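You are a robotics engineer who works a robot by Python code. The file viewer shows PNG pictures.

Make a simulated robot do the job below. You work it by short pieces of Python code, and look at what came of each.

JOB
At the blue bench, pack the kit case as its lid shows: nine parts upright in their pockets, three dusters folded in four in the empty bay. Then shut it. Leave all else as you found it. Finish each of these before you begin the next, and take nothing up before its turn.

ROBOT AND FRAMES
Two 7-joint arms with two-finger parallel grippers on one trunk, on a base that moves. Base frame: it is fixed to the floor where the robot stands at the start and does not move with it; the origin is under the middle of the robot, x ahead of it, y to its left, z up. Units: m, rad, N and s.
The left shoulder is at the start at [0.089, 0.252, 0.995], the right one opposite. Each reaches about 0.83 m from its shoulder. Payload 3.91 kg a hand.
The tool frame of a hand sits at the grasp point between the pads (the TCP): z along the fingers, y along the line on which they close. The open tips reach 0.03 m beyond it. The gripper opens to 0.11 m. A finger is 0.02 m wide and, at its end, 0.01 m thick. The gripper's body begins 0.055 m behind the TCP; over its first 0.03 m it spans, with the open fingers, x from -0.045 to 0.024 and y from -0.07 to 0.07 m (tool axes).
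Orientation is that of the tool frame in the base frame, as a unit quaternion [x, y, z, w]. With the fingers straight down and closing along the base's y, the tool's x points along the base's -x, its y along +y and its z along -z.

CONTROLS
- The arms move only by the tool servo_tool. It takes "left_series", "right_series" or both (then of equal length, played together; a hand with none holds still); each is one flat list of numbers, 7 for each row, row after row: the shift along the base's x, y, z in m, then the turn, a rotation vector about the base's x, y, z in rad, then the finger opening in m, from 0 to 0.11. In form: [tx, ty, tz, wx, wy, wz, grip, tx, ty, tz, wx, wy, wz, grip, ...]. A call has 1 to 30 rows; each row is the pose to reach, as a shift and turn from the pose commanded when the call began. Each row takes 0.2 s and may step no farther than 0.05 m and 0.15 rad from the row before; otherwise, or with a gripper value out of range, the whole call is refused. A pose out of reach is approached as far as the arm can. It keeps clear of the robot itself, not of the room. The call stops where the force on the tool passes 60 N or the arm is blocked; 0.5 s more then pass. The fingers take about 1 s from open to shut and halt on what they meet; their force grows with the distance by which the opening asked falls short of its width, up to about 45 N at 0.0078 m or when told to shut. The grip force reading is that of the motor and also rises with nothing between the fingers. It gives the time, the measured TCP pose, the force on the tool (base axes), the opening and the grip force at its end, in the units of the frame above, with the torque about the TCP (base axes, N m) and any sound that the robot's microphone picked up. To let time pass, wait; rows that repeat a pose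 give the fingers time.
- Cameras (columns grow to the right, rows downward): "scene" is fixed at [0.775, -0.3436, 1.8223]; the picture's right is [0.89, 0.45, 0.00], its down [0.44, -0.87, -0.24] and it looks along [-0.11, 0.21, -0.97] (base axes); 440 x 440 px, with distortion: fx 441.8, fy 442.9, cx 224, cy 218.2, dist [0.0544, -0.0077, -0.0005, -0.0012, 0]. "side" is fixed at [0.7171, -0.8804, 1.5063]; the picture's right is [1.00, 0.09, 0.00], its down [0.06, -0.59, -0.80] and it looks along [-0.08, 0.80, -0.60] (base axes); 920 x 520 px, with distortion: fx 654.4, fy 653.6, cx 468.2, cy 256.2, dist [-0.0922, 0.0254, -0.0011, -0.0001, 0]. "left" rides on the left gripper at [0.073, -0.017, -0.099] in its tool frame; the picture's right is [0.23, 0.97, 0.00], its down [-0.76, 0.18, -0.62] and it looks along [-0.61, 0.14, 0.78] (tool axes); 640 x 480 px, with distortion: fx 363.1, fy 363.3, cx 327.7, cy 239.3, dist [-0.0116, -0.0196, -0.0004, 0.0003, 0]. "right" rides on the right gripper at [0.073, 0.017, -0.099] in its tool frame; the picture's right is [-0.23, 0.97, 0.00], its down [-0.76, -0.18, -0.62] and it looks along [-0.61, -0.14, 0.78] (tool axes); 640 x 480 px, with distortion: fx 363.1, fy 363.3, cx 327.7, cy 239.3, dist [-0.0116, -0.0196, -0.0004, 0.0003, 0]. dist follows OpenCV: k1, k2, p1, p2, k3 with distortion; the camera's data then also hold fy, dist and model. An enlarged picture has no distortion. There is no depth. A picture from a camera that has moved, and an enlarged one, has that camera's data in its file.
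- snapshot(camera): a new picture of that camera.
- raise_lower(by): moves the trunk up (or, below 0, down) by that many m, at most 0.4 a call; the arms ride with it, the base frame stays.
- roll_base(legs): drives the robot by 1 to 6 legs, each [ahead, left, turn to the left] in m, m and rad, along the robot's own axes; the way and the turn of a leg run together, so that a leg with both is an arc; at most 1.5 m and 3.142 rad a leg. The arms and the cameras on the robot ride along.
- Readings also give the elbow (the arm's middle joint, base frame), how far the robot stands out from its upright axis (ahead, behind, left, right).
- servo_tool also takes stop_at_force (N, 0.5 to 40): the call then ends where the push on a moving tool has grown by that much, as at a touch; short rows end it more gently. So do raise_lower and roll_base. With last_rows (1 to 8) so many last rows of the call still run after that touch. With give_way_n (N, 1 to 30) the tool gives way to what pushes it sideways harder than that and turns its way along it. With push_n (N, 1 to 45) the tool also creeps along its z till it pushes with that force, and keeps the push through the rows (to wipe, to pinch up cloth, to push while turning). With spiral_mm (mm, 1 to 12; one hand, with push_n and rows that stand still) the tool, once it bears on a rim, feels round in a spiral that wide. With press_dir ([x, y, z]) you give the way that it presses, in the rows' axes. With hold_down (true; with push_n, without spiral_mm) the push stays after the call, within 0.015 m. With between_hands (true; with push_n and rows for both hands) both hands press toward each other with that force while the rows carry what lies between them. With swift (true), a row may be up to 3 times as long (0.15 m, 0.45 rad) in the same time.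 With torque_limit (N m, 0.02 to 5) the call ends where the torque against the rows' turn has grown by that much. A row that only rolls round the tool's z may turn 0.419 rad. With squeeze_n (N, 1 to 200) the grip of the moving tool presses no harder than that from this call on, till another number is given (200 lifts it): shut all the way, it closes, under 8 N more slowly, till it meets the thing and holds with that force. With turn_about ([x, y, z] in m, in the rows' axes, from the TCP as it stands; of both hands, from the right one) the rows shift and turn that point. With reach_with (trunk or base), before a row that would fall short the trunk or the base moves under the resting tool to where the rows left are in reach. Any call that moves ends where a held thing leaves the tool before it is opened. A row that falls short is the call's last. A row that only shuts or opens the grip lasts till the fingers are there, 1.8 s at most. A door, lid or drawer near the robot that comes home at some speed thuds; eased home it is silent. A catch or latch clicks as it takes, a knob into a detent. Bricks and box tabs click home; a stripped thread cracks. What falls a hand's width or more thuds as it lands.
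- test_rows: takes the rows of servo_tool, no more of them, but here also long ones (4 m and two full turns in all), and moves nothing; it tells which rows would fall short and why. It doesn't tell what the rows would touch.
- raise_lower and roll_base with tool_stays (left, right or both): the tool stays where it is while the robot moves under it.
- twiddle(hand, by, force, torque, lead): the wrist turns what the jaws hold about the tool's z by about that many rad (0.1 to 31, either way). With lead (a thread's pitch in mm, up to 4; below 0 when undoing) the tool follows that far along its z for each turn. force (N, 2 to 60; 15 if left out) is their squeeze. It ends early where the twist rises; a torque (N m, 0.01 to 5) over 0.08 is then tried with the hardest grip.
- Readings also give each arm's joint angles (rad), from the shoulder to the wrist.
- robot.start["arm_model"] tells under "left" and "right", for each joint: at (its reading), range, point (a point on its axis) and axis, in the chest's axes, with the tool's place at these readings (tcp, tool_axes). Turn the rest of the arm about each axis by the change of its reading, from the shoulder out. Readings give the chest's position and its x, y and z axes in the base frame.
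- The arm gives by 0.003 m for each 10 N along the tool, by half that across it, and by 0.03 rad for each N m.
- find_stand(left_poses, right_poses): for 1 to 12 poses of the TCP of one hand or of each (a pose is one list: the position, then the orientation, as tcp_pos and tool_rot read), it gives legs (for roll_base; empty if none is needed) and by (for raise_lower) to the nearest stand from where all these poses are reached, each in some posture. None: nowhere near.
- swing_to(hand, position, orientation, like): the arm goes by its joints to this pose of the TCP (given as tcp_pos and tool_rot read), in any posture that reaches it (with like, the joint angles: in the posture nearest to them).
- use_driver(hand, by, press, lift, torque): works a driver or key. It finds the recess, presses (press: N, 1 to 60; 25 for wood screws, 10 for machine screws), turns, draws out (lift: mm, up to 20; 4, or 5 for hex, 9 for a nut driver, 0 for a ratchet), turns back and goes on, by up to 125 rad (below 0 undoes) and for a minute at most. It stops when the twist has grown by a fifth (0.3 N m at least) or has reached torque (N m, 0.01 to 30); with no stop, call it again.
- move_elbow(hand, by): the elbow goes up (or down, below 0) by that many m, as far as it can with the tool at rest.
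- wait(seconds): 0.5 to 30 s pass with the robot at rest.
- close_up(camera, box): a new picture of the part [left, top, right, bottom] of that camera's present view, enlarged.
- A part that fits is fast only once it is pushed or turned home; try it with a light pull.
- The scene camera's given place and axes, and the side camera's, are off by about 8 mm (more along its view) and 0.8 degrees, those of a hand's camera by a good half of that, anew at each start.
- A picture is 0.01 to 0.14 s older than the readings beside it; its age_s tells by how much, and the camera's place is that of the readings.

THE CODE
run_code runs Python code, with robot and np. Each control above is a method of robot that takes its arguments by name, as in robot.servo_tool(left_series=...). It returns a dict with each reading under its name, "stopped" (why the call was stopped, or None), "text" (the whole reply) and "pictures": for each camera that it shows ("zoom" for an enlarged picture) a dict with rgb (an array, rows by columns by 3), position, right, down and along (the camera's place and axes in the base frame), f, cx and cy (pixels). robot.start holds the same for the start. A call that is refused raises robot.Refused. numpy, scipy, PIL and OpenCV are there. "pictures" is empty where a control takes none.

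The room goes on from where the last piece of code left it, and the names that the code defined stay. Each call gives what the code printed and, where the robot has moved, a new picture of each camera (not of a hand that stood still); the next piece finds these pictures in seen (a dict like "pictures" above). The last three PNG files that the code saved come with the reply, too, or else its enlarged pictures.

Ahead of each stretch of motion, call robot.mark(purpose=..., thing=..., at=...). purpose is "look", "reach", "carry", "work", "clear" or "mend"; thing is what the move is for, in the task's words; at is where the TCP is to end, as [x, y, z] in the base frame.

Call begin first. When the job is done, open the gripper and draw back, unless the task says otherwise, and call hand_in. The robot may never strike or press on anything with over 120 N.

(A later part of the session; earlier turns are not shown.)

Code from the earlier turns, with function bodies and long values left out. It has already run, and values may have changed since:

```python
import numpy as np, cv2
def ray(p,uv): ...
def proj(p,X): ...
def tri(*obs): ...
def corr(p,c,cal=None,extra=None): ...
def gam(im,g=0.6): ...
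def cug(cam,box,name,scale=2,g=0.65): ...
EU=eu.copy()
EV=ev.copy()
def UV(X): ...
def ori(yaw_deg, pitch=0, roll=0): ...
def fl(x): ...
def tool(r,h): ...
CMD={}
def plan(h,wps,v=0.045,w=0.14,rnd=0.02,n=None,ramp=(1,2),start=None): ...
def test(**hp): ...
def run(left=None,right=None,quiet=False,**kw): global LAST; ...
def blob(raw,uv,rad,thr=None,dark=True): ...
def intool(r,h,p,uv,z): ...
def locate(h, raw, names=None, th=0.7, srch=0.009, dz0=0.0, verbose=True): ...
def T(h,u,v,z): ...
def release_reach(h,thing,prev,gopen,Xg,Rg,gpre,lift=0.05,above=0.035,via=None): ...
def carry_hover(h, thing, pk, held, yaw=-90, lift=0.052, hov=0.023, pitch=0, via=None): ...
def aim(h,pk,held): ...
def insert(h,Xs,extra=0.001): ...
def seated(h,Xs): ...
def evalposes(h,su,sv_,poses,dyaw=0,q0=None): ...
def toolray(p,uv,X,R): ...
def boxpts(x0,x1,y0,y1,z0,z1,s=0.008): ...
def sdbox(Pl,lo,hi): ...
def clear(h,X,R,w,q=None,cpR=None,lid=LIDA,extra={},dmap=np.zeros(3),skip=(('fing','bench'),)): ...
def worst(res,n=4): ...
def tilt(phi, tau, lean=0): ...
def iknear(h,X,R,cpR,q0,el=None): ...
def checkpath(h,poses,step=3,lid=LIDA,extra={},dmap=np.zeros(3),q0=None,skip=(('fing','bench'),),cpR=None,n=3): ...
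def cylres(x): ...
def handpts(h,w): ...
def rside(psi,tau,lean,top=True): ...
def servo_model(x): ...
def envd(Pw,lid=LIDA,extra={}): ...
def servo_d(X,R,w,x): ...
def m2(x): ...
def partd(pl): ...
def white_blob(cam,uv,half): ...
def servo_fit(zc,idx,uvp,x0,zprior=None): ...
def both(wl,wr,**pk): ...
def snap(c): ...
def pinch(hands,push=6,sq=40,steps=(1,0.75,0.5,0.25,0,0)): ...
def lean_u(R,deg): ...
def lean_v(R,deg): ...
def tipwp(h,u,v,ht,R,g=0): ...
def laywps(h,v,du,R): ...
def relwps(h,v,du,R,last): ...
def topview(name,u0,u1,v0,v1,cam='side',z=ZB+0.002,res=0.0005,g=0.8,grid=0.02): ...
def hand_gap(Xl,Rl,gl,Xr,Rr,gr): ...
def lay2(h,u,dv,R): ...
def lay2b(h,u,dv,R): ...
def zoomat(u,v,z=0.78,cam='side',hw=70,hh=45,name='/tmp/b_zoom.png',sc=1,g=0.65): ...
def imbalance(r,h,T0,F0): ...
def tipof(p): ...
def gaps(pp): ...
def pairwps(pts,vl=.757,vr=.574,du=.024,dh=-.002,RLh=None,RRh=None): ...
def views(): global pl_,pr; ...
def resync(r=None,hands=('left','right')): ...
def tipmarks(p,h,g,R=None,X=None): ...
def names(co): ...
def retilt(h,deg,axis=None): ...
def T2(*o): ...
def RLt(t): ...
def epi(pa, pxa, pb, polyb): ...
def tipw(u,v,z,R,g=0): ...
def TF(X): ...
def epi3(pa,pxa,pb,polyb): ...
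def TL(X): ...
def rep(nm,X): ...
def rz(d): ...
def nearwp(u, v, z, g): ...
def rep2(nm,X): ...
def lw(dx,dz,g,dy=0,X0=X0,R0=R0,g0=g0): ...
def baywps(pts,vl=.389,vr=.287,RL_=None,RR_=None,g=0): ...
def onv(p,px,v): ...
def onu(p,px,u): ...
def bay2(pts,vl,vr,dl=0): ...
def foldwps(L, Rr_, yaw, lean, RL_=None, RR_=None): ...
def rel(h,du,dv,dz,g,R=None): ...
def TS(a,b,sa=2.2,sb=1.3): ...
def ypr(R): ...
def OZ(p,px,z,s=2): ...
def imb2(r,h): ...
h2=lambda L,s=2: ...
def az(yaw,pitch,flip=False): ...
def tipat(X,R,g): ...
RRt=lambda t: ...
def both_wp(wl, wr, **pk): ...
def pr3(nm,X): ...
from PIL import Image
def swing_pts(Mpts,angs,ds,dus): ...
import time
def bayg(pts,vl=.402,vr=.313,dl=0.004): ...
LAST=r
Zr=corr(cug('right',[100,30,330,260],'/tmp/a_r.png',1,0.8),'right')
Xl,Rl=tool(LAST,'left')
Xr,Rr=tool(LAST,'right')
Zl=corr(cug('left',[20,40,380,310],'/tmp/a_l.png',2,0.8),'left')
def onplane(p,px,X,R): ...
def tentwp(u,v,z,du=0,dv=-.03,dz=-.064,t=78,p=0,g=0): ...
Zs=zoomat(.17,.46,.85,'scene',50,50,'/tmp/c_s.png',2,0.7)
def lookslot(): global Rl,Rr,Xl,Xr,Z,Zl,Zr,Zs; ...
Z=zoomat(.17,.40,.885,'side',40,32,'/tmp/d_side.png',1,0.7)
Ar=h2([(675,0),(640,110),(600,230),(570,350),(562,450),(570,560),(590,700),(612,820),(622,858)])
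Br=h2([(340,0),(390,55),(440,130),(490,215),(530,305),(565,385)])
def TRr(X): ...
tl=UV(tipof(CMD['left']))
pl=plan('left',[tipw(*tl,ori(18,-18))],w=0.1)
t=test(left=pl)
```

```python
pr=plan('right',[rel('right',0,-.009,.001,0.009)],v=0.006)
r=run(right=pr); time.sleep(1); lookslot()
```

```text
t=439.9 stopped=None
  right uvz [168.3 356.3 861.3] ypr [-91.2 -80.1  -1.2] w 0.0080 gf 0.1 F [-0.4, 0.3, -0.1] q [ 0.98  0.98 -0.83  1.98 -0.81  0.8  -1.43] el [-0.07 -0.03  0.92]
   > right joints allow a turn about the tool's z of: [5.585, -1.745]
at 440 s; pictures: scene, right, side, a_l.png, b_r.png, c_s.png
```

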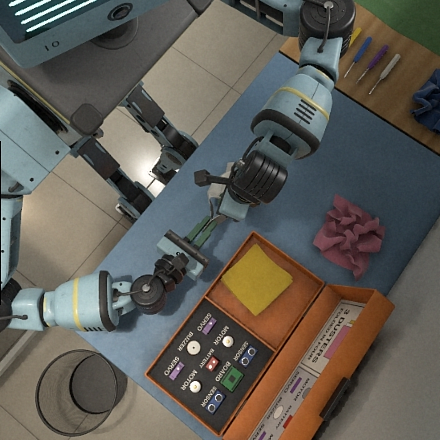

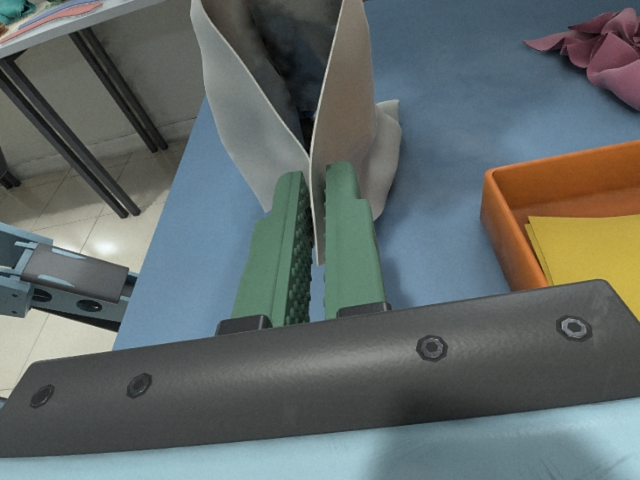

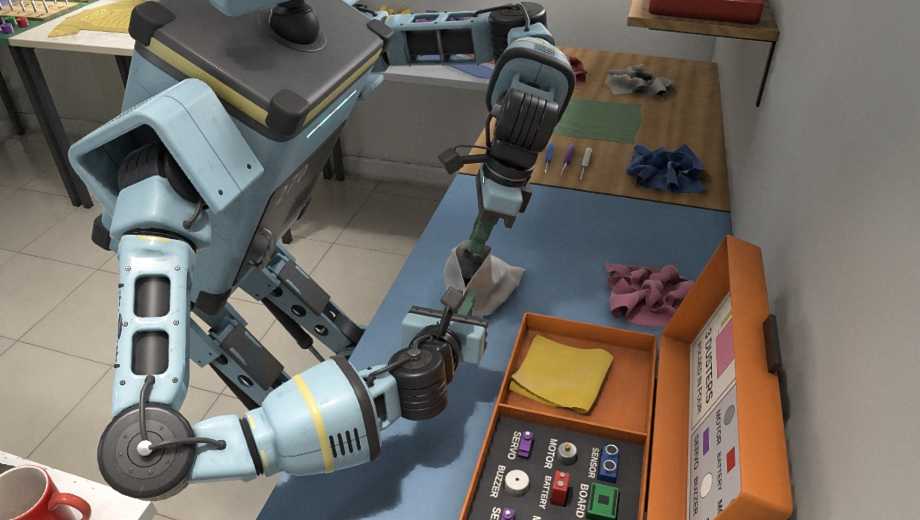

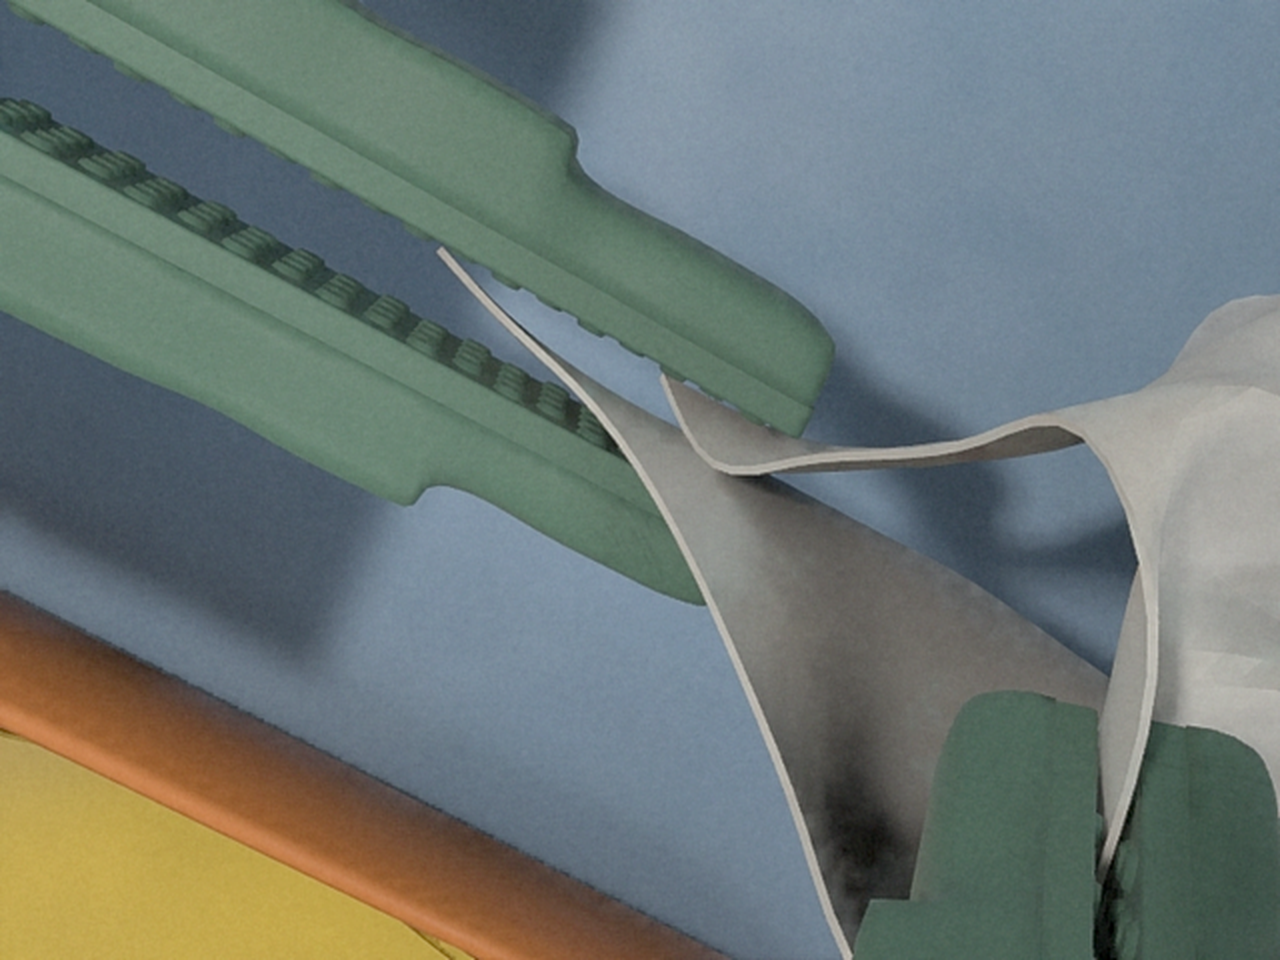

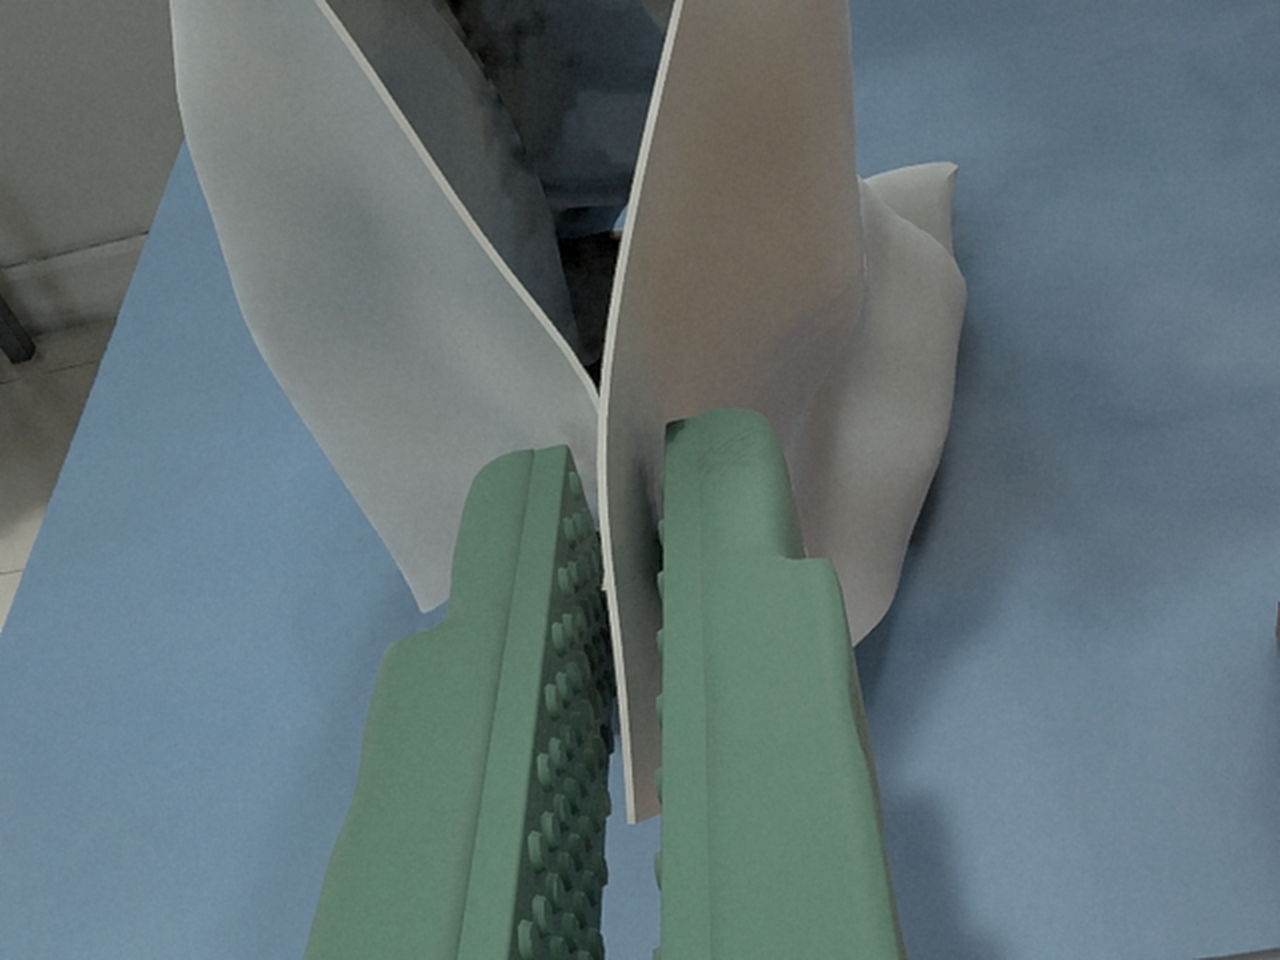

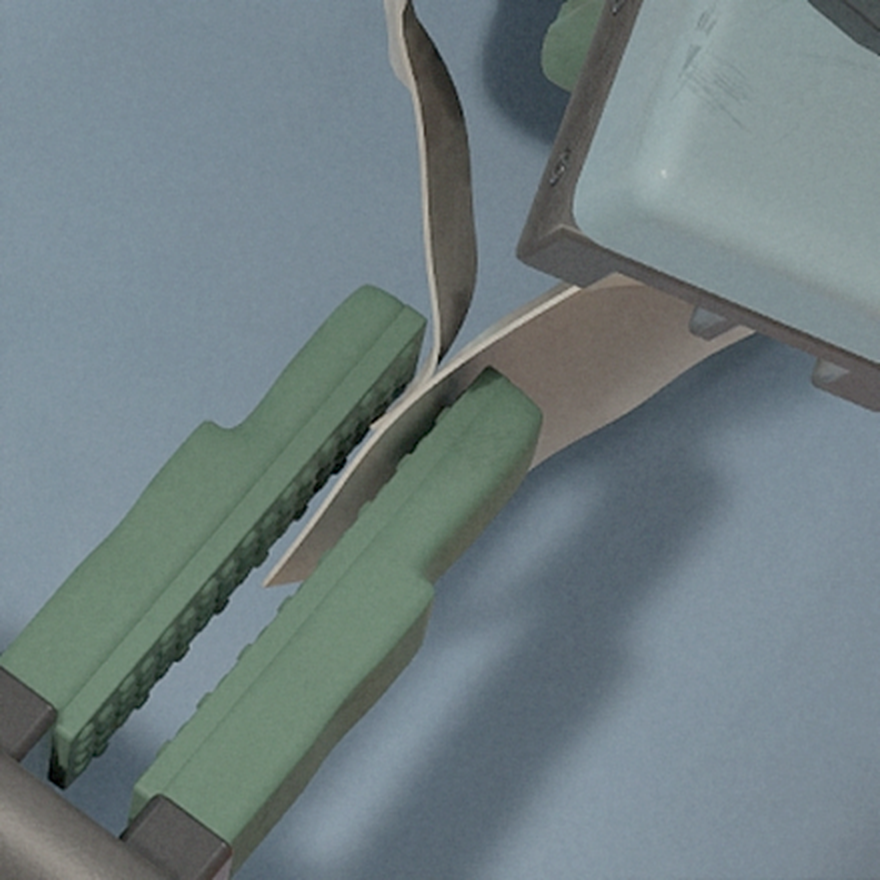

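```python
def corners(Al,Ar_,As,Bl,Br_,Bs):
    out=[]
    for n,(l,r_,s) in (('A',(Al,Ar_,As)),('B',(Bl,Br_,Bs))):
        for tag,obs in (('LS',[(Zl,l),(Zs,s)]),('RS',[(Zr,r_),(Zs,s)]),('LR',[(Zl,l),(Zr,r_)])):
            if any(o[1] is None for o in obs): continue
            X,e=tri(*[(p,(q[0]/2,q[1]/2)) for p,q in obs]); print(n,tag,np.round(UV(X)*1000),TRr(X),e)
corners((440,250),(632,823),(264,586),(662,375),(603,588),(371,428))
Ar=h2([(678,0),(650,110),(620,260),(605,380),(602,470),(608,580),(620,700),(632,823)])
Br=h2([(320,0),(370,70),(430,165),(490,255),(560,335),(595,385),(606,430),(606,520),(603,588)])
for nm,L_,P_ in (('A',[(440,250),(500,315),(575,380),(640,470),(700,580),(760,720),(810,850)],Ar),('B',[(662,375),(690,435),(730,470),(790,465),(860,457),(950,450),(1040,420)],Br)):
    pts=[epi3(Zl,px,Zr,P_) for px in h2(L_)]
    for X in pts: print(nm,np.round(UV(X)*1000),TRr(X))
    print('len',np.sum(np.linalg.norm(np.diff(pts,axis=0),axis=1)))
```

```text
A LS [162. 347. 859.] [-4.2 -5.9 -8.5] [0.0002, 0.0002]
A RS [163. 349. 849.] [-13.2  -5.4  -5.5] [0.0023, 0.0023]
A LR [165. 346. 852.] [-11.1  -3.7  -8.3] [0.0013, 0.0013]
B LS [161. 371. 864.] [ 5.5 -6.8 13.9] [0.0002, 0.0002]
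B RS [162. 372. 856.] [-2.4 -6.2 16.8] [0.0022, 0.0022]
B LR [164. 371. 857.] [-1.6 -4.7 14.8] [0.0012, 0.0012]
A [165. 346. 852.] [-10.7  -3.7  -8.3]
A [166. 354. 854.] [-7.5 -2.5 -1.3]
A [167. 364. 862.] [ 1.9 -1.7  7.3]
A [169. 374. 874.] [15.3  0.9 15.3]
A [174. 384. 884.] [26.9  5.3 23.2]
A [180. 394. 894.] [38.9 11.6 31.6]
A [185. 402. 897.] [42.8 16.3 39.5]
len 0.07700209055467747
B [164. 371. 858.] [-1.2 -4.7 14.8]
B [160. 379. 906.] [47.9 -8.6 15.1]
B [163. 382. 887.] [29.5 -5.2 20.9]
B [159. 387. 897.] [40.8 -9.4 23.8]
B [161. 391. 843.] [-11.8  -7.3  37.1]
B [157. 399. 832.] [-22.  -11.3  47.6]
B [148. 403. 903.] [ 48.7 -20.2  39.2]
len 0.22245571148777094
at 440 s; pictures: none, as the robot has not moved
```

```python
pp=both([tipw(*tl,ori(14,22))],[rel('right',-.002,.010,-.001,0.018)],w=0.11)
t=test(**pp); print(len(pp['left']),t,gaps(pp)[::3]); assert 'every row' in t
r=run(**pp); time.sleep(1.5); lookslot()
```

```text
8 every row is in reach [(59, 73), (56, 71), (54, 71)]
t=442.0 stopped=None
  left uvz [158.9 417.3 946.4] ypr [14.  21.8  0.1] w 0.0018 gf 45.3 F [0.9, -0.8, -0.6] q [ 2.5  -0.05 -1.8   1.87 -1.58  1.42 -1.  ] el [0.13 0.69 1.22]
  right uvz [165.9 366.2 860.4] ypr [-89.9 -79.6  -0. ] w 0.0171 gf 0.0 F [-0.4, 0.2, -0.1] q [ 1.    0.96 -0.85  2.   -0.85  0.77 -1.41] el [-0.06 -0.03  0.92]
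   > left joints allow a turn about the tool's z of: [1.92, -4.014] | right joints allow a turn about the tool's z of: [5.76, -1.745]
at 442 s; pictures: scene, right, left, side, a_l.png, b_r.png, c_s.png
```

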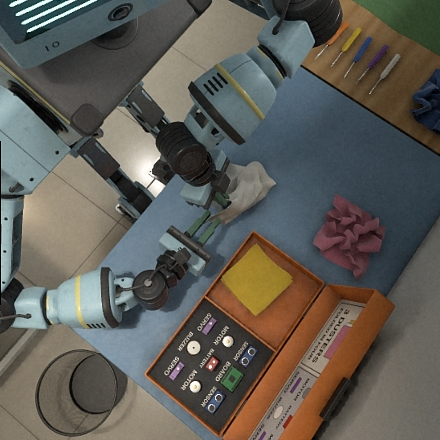

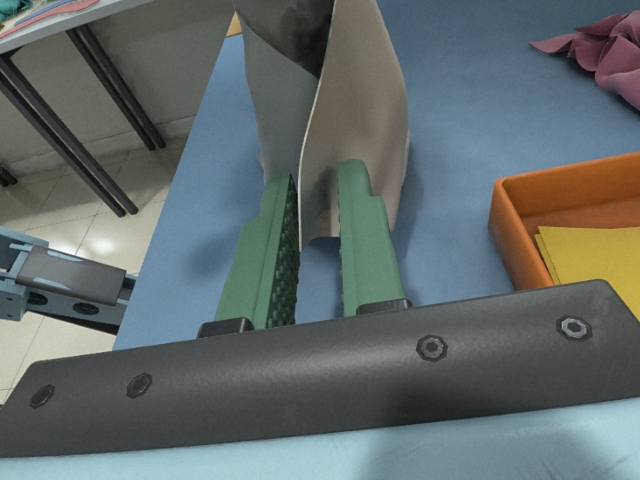

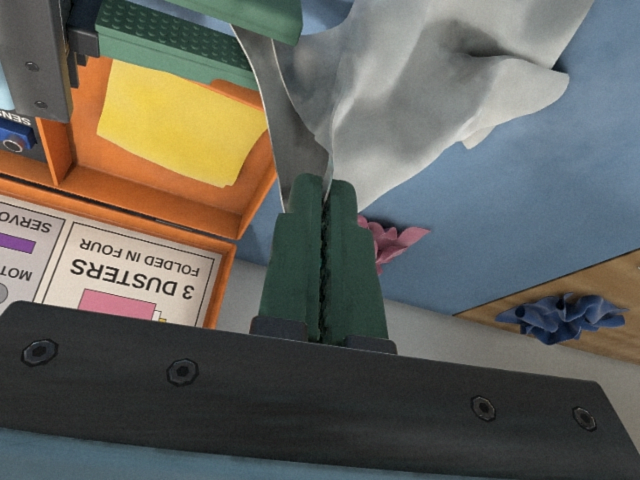

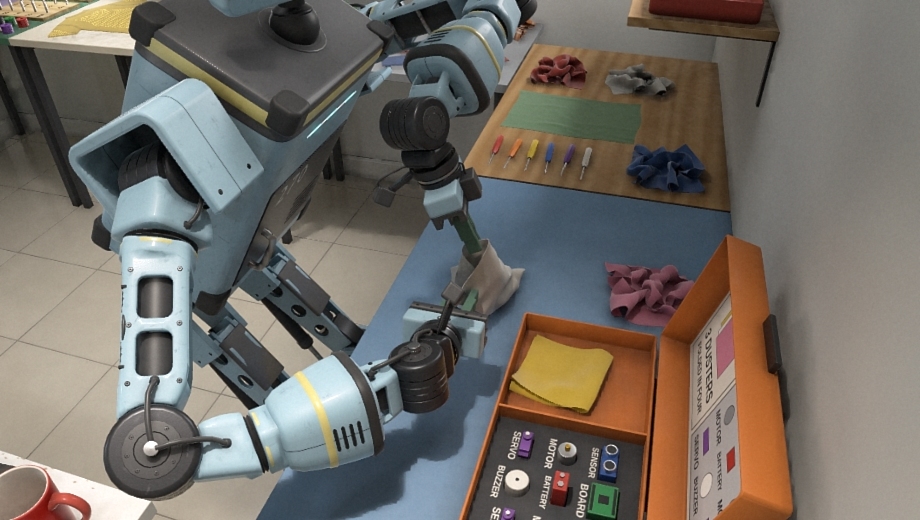

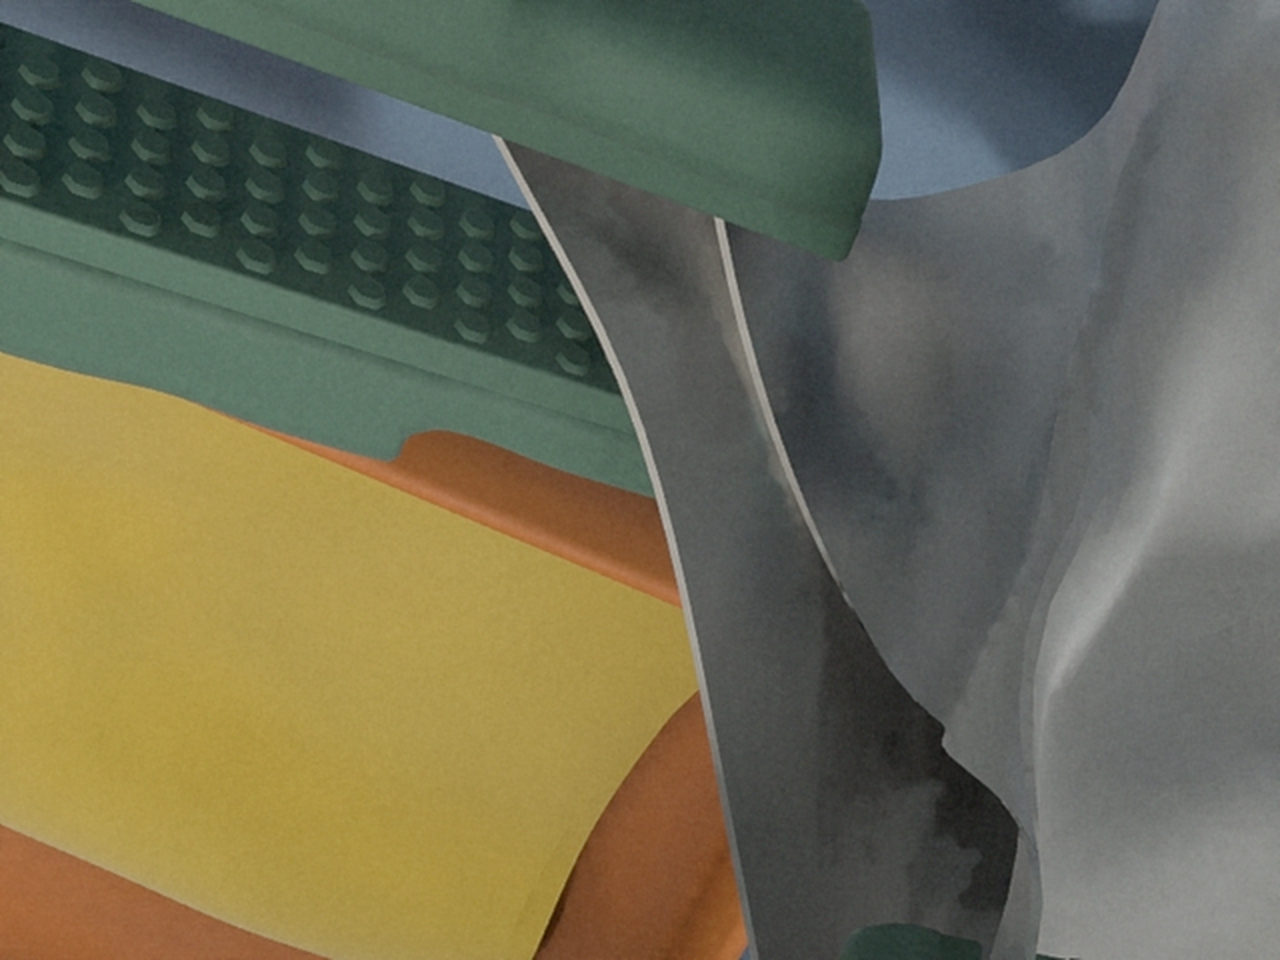

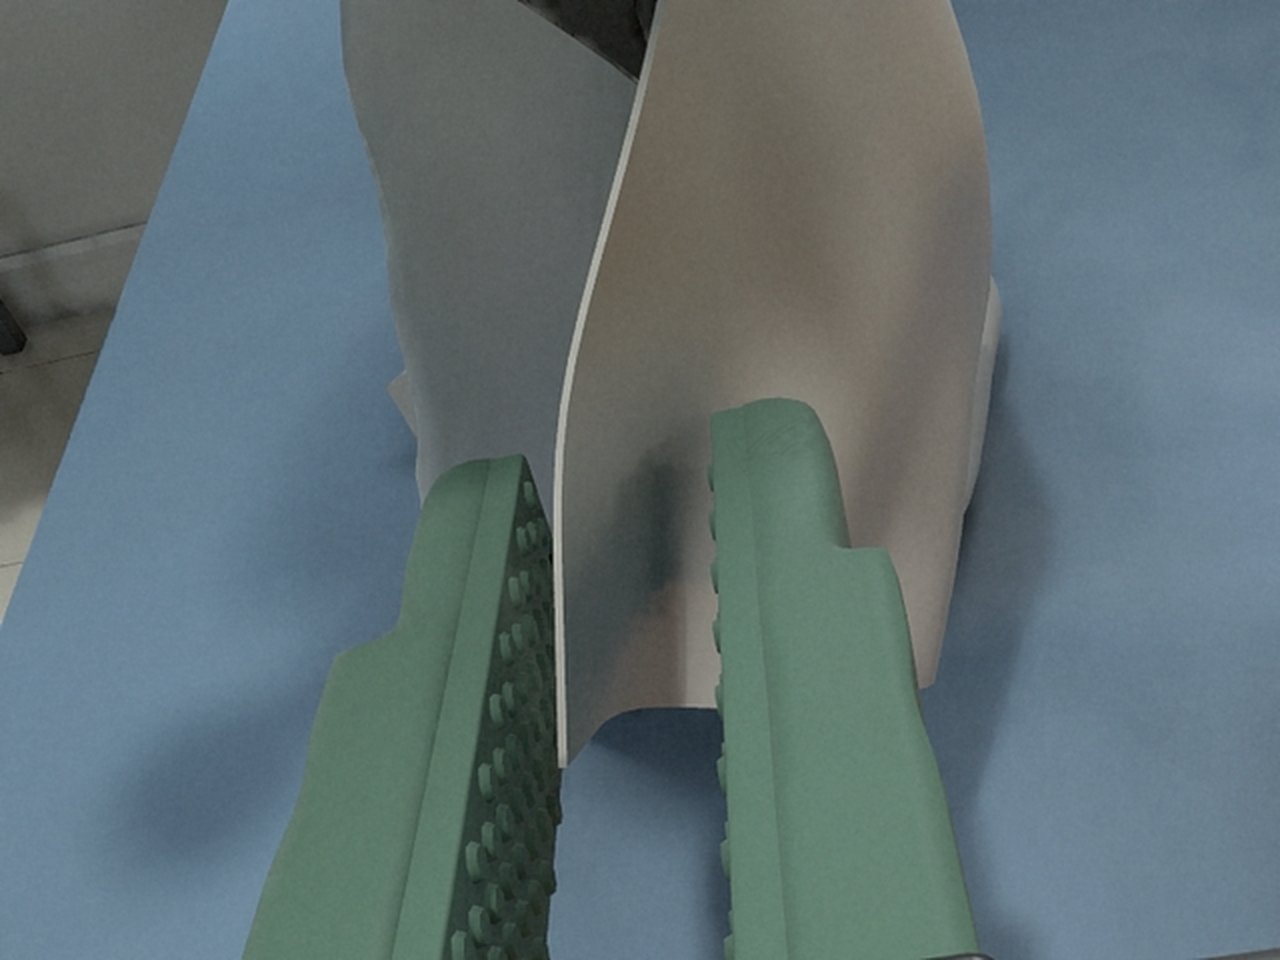

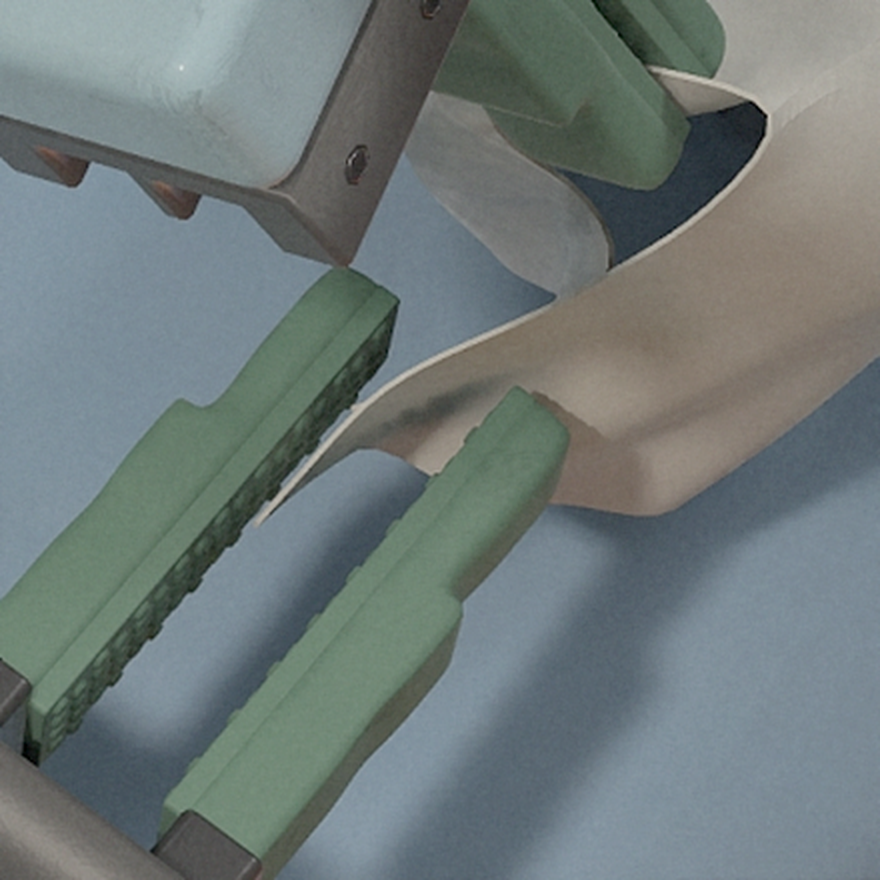

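```python
r=run(right=[[CMD['right'][0],CMD['right'][1],0.05]]*2); time.sleep(1.5); lookslot()
Z=zoomat(.17,.40,.875,'side',40,35,'/tmp/d_side.png',1,0.7)
```

```text
t=443.1 stopped=None
  right uvz [165.9 366.1 860.5] ypr [-89.9 -79.6  -0. ] w 0.0500 gf 0.1 F [-0.4, 0.3, -0.2] q [ 1.    0.96 -0.85  2.   -0.85  0.77 -1.41] el [-0.06 -0.03  0.92]
   > right joints allow a turn about the tool's z of: [5.76, -1.745]
at 443 s; pictures: scene, right, side, b_r.png, c_s.png, d_side.png
```

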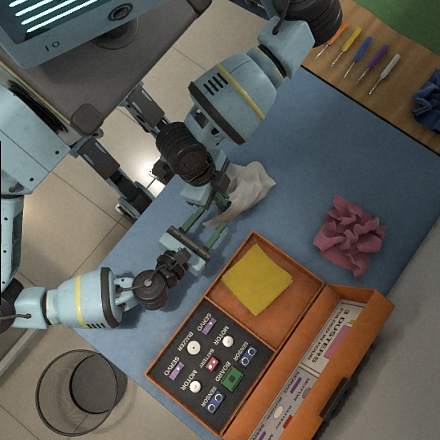

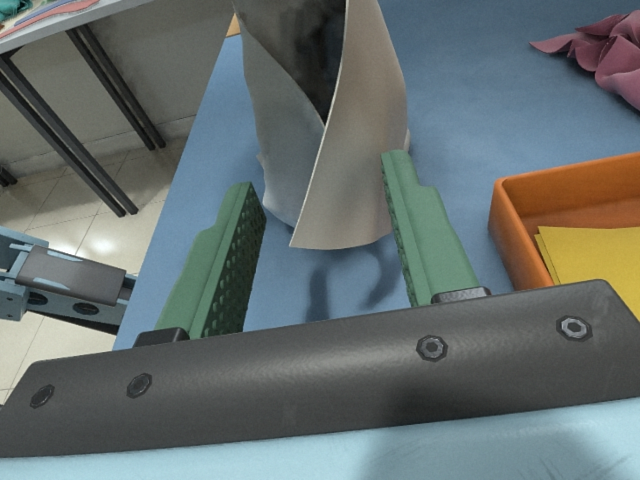

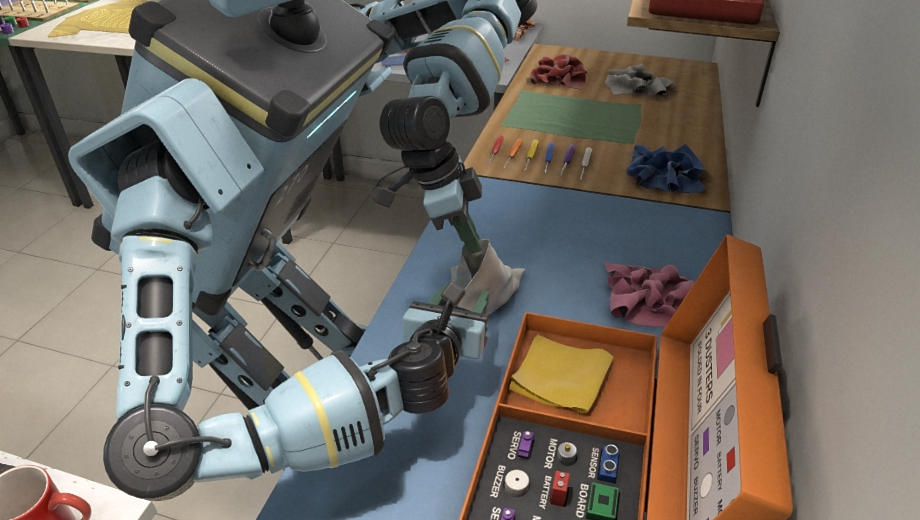

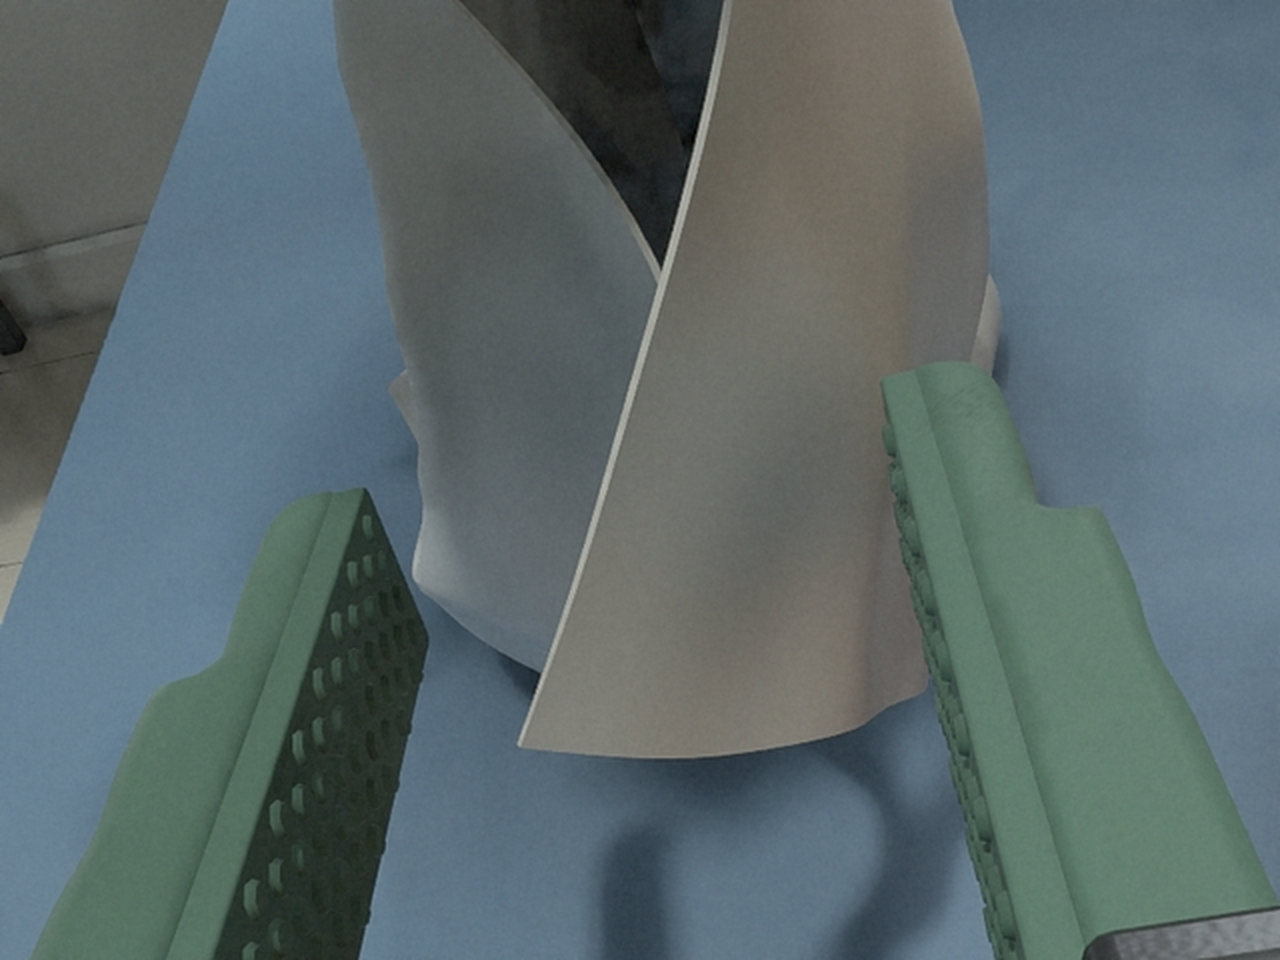

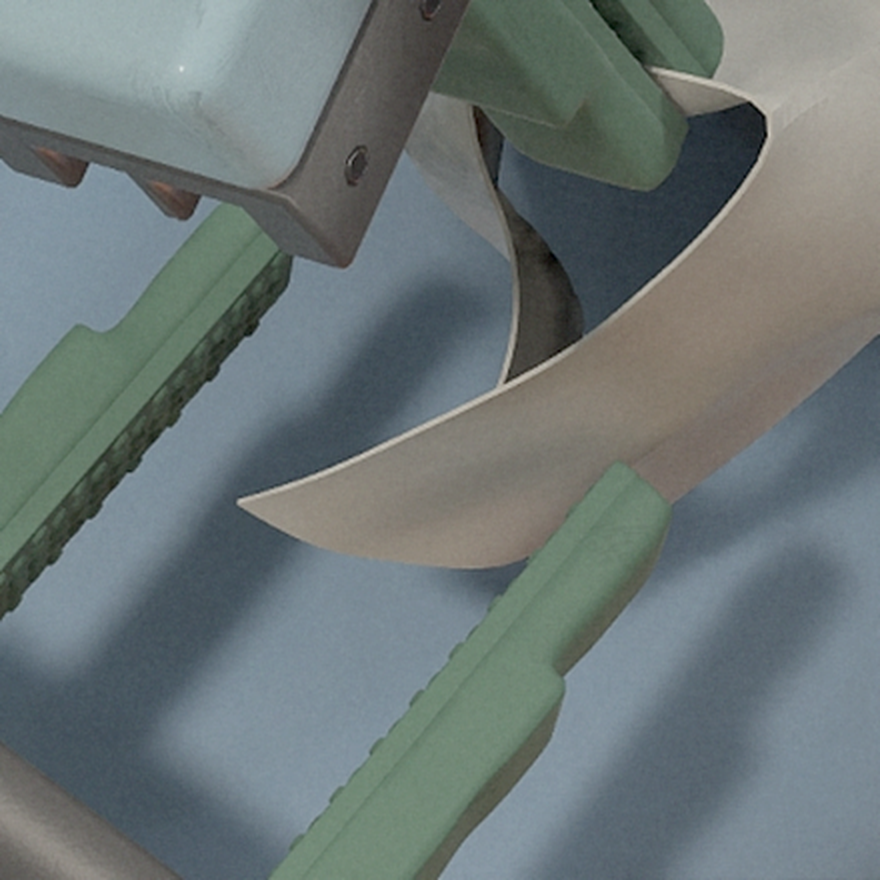

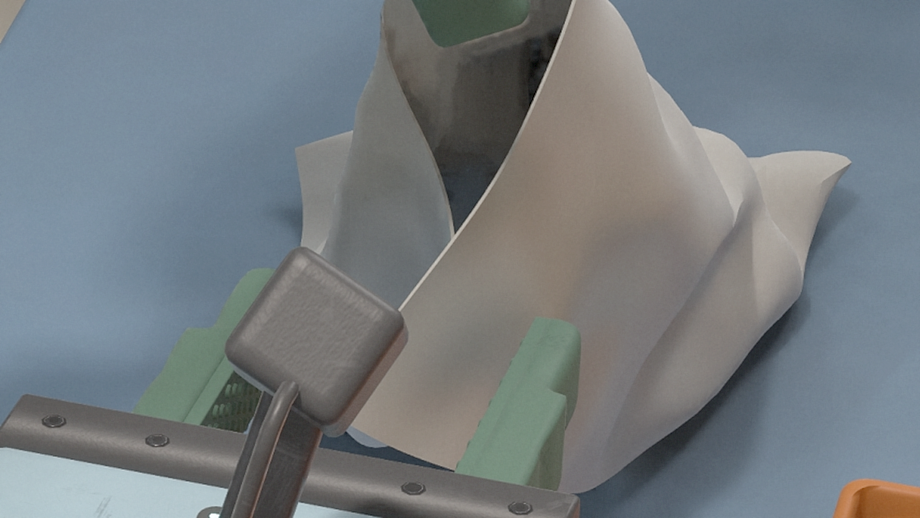

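```python
Zl=corr(cug('left',[170,0,410,180],'/tmp/a_l.png',2,0.6),'left')
Image.fromarray(gam(snap('left')['rgb'],0.8)).save('/tmp/b_full.png')
```

```text
at 443 s; pictures: a_l.png, b_full.png
```

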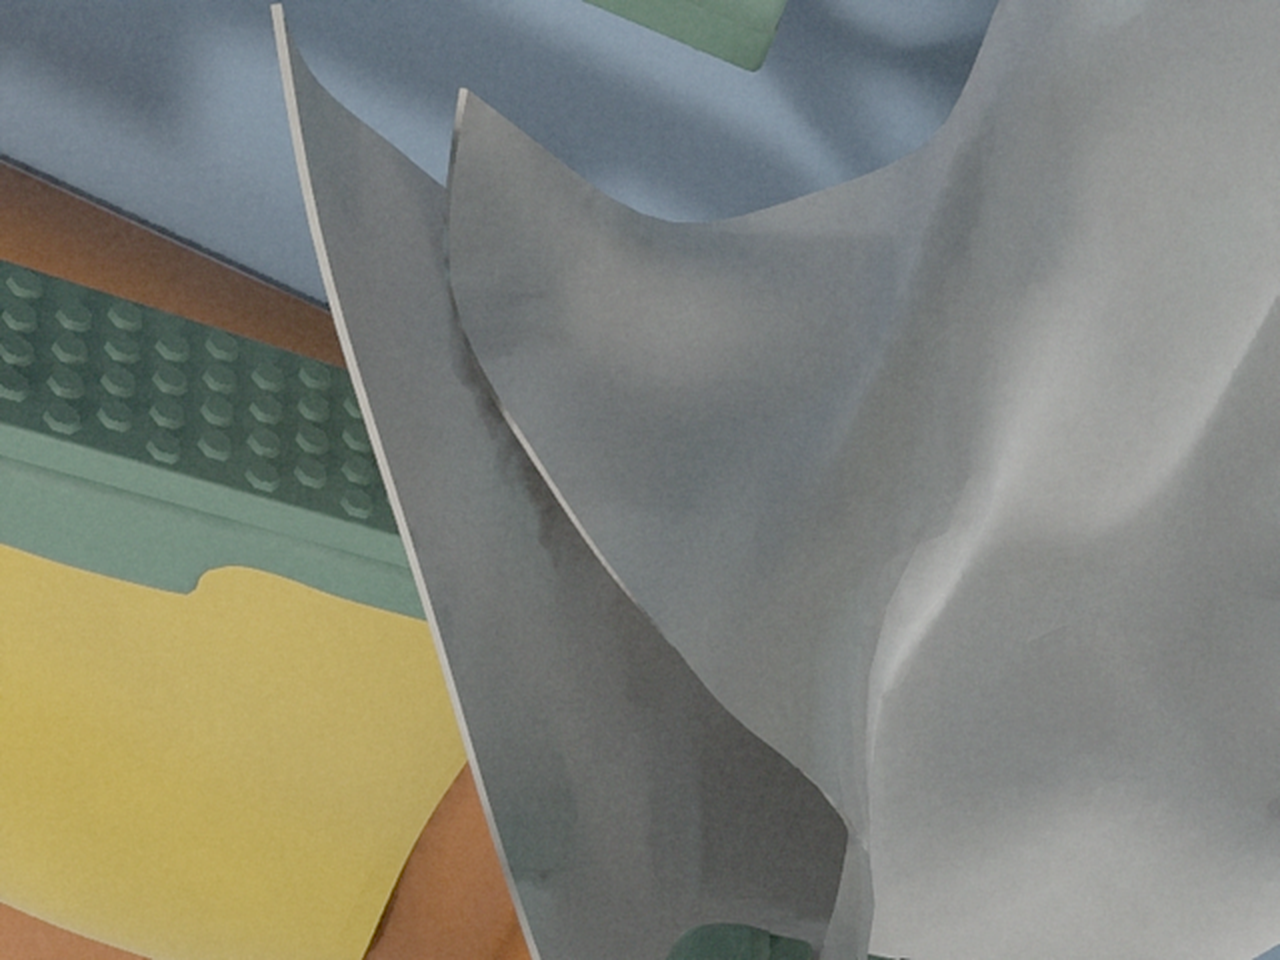

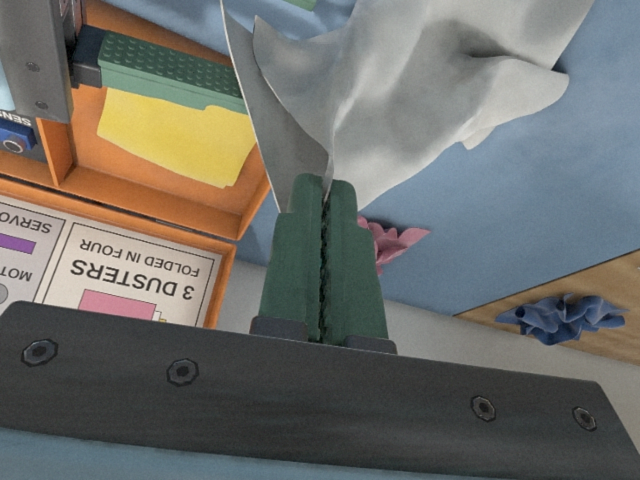

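```python
Ac,e=tri((Zl,(277/2,5/2)),(Zr,(520/2,745/2)),(Zs,(238/2,501/2))); print('A corner',np.round(UV(Ac)*1000),TRr(Ac),e)
Ac2,e=tri((Zl,(277/2,5/2)),(Zr,(520/2,745/2))); print('A corner LR',np.round(UV(Ac2)*1000),TRr(Ac2),e)
Atop=h2([(520,745),(560,630),(600,500),(640,370),(680,230),(710,90),(725,0)])
Aside=h2([(520,745),(600,755),(690,757),(780,747),(860,724),(925,690)])
tp=[epi3(Zl,px,Zr,Atop) for px in h2([(305,190),(345,350),(395,510),(445,680),(500,850)])]
sp=[epi3(Zl,px,Zr,Aside) for px in h2([(320,85),(380,135),(440,183)])]
for X in tp: print('top',np.round(UV(X)*1000),TRr(X),round(1000*np.linalg.norm(X-Ac2)))
for X in sp: print('side',np.round(UV(X)*1000),TRr(X),round(1000*np.linalg.norm(X-Ac2)))
e1=tp[1]-Ac2; e1/=np.linalg.norm(e1); e2=sp[2]-Ac2; e2-=e1*(e1@e2); e2/=np.linalg.norm(e2); nn=np.cross(e1,e2)
o,d=ray(Zl,(463/2,90/2))
if nn@(o-Ac2)<0: nn=-nn
print('n',np.round([nn@EU,nn@EV,nn[2]],2))
for nm,px in (('Bc',(463,90)),('B contact',(455,300)),('B2',(505,410)),('Bside',(650,213))):
    o,d=ray(Zl,(px[0]/2,px[1]/2))
    for off in (0.001,0.005,0.010):
        X=o+d*((Ac2+off*nn-o)@nn)/(d@nn); print(nm,off,np.round(1000*np.array([(X-Ac2)@e1,(X-Ac2)@e2])),np.round(UV(X)*1000),TRr(X))
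```

```text
A corner [152. 362. 857.] [ -4.2 -13.6  -3.2] [0.0017, 0.0025, 0.0025]
A corner LR [154. 361. 856.] [ -5.2 -12.1  -3.8] [0.0015, 0.0015]
top [160. 366. 864.] [ 3.5 -5.8 -0.7] 11
top [166. 372. 872.] [12.6  0.1  4.1] 23
top [172. 380. 880.] [21.7  6.   9.8] 35
top [178. 387. 889.] [32.3 12.3 15.7] 49
top [184. 396. 900.] [43.9 17.9 22.1] 63
side [160. 364. 852.] [-8.9 -6.4 -0.1] 8
side [167. 369. 843.] [-16.8   1.1   6.4] 20
side [174. 375. 835.] [-23.3   7.8  13.5] 32
n [-0.62  0.78 -0.07]
Bc 0.001 [-8. 41.] [173. 375. 821.] [-36.9   6.9  15.4]
Bc 0.005 [-3. 27.] [165. 375. 834.] [-24.4  -0.8  13.2]
Bc 0.01 [ 3. 11.] [155. 375. 850.] [ -8.8 -10.5  10.5]
B contact 0.001 [14. 27.] [176. 380. 846.] [-11.7  10.4  15.8]
B contact 0.005 [17. 15.] [168. 379. 857.] [-0.9  2.4 13.6]
B contact 0.01 [21. -1.] [158. 379. 871.] [12.6 -7.6 10.8]
B2 0.001 [21. 37.] [186. 387. 845.] [-11.8  20.4  23.5]
B2 0.005 [24. 24.] [178. 386. 856.] [-1.  11.7 20.8]
B2 0.01 [28.  7.] [167. 385. 870.] [12.5  0.8 17.4]
Bside 0.001 [-16. 118.] [213. 401. 761.] [-91.6  47.3  52.2]
Bside 0.005 [-11.  99.] [203. 399. 778.] [-75.4  36.8  47.5]
Bside 0.01 [-4. 76.] [189. 397. 799.] [-55.1  23.7  41.7]
at 443 s; pictures: none, as the robot has not moved
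```

```python
Bs=h2([(475,105),(485,160),(503,215),(514,270),(514,325),(500,385)])
Br=h2([(460,0),(520,75),(575,140),(620,205),(660,280)])
Bl=h2([(463,90),(452,170),(448,250),(460,330),(505,410),(560,500),(630,595),(700,690),(780,760),(850,830)])
Bsd=[(385,25),(395,65),(415,115),(440,175),(453,235)]
for px in Bs: 
    X=epi3(Zs,px,Zl,Bl); q=proj(Zl,[X])[0]; print('S-L',np.round(UV(X)*1000),TRr(X),np.round(q*2), tri((Zs,px),(Zl,q))[1])
for px in Br: 
    X=epi3(Zr,px,Zl,Bl); q=proj(Zl,[X])[0]; X2=epi3(Zr,px,Zs,Bs); print('R-L',np.round(UV(X)*1000),TRr(X),np.round(q*2),'R-S',np.round(UV(X2)*1000))
for px in Bsd: 
    X=epi3(Z,px,Zl,Bl); q=proj(Zl,[X])[0]; print('Side-L',np.round(UV(X)*1000),TRr(X),np.round(q*2))
```

```text
S-L [153. 412. 911.] [ 58.4 -13.   35.9] [819. 798.] [0.0, 0.0]
S-L [157. 409. 905.] [51.  -9.  33.9] [764. 746.] [0.0, 0.0]
S-L [162. 406. 897.] [43.5 -4.3 32.5] [716. 704.] [0.0, 0.0]
S-L [166. 403. 890.] [35.1 -0.3 30.8] [672. 652.] [0.0, 0.0]
S-L [169. 399. 882.] [26.7  2.7 28.3] [626. 590.] [0.0, 0.0]
S-L [170. 393. 873.] [17.6  4.6 24.2] [569. 513.] [0.0, 0.0]
R-L [161. 410. 900.] [46.7 -4.5 36.3] [765. 747.] R-S [162. 405. 902.]
R-L [165. 407. 894.] [40.1 -0.9 34.2] [718. 705.] R-S [166. 402. 896.]
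R-L [168. 405. 888.] [34.   2.5 33.1] [686. 671.] R-S [169. 398. 891.]
R-L [171. 403. 882.] [27.8  5.1 31.9] [657. 632.] R-S [172. 392. 888.]
R-L [173. 399. 876.] [21.   7.3 29.6] [621. 583.] R-S [173. 392. 881.]
Side-L [149. 414. 919.] [ 65.7 -16.4  36.6] [858. 855.]
Side-L [153. 413. 912.] [ 58.9 -13.   36.4] [826. 806.]
Side-L [158. 409. 903.] [49.5 -7.7 34.2] [760. 742.]
Side-L [165. 404. 892.] [38.2 -1.3 31.7] [689. 676.]
Side-L [169. 399. 882.] [26.8  2.9 28.6] [629. 593.]
at 443 s; pictures: none, as the robot has not moved
```

```python
pp=both([tipw(.143,.42,.922,ori(20,10))],[rel('right',-.027,0,0,0.05)],v=0.012,w=0.08)
t=test(**pp); print(len(pp['left']),t,gaps(pp)[::3]); assert 'every row' in t
checkpath('left',pp['left'],9,n=1);checkpath('right',pp['right'],9,n=1)
r=run(**pp); time.sleep(1.5); lookslot()
```

```text
5 every row is in reach [(58, 71), (60, 71)]
0 [155. 418. 947.] e0.000 m0.36 el [0.14 0.69 1.22] [('fing-case', 141)]
4 [139. 418. 948.] e0.000 m0.40 el [0.14 0.71 1.2 ] [('fing-case', 151)]
0 [161. 367. 861.] e0.000 m0.50 el [-0.06 -0.03  0.92] [('body-case', 51)]
4 [139. 367. 861.] e0.000 m0.43 el [-0.08 -0.04  0.92] [('body-bench', 57)]
t=444.8 stopped=None
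  left uvz [139.3 417.7 948.1] ypr [19.8  9.8  0.1] w 0.0018 gf 45.0 F [0.7, -0.5, -0.4] q [ 2.45 -0.   -1.75  1.84 -1.41  1.41 -0.99] el [0.14 0.71 1.21]
  right uvz [138.8 366.9 860.5] ypr [-91.2 -80.   -1.1] w 0.0500 gf 0.1 F [-0.1, 0.2, 0.0] q [ 0.93  1.01 -0.84  2.09 -0.84  0.72 -1.42] el [-0.08 -0.04  0.92]
   > left joints allow a turn about the tool's z of: [1.92, -4.189] | right joints allow a turn about the tool's z of: [5.76, -1.92]
at 445 s; pictures: scene, right, left, side, a_l.png, b_r.png, c_s.png
```

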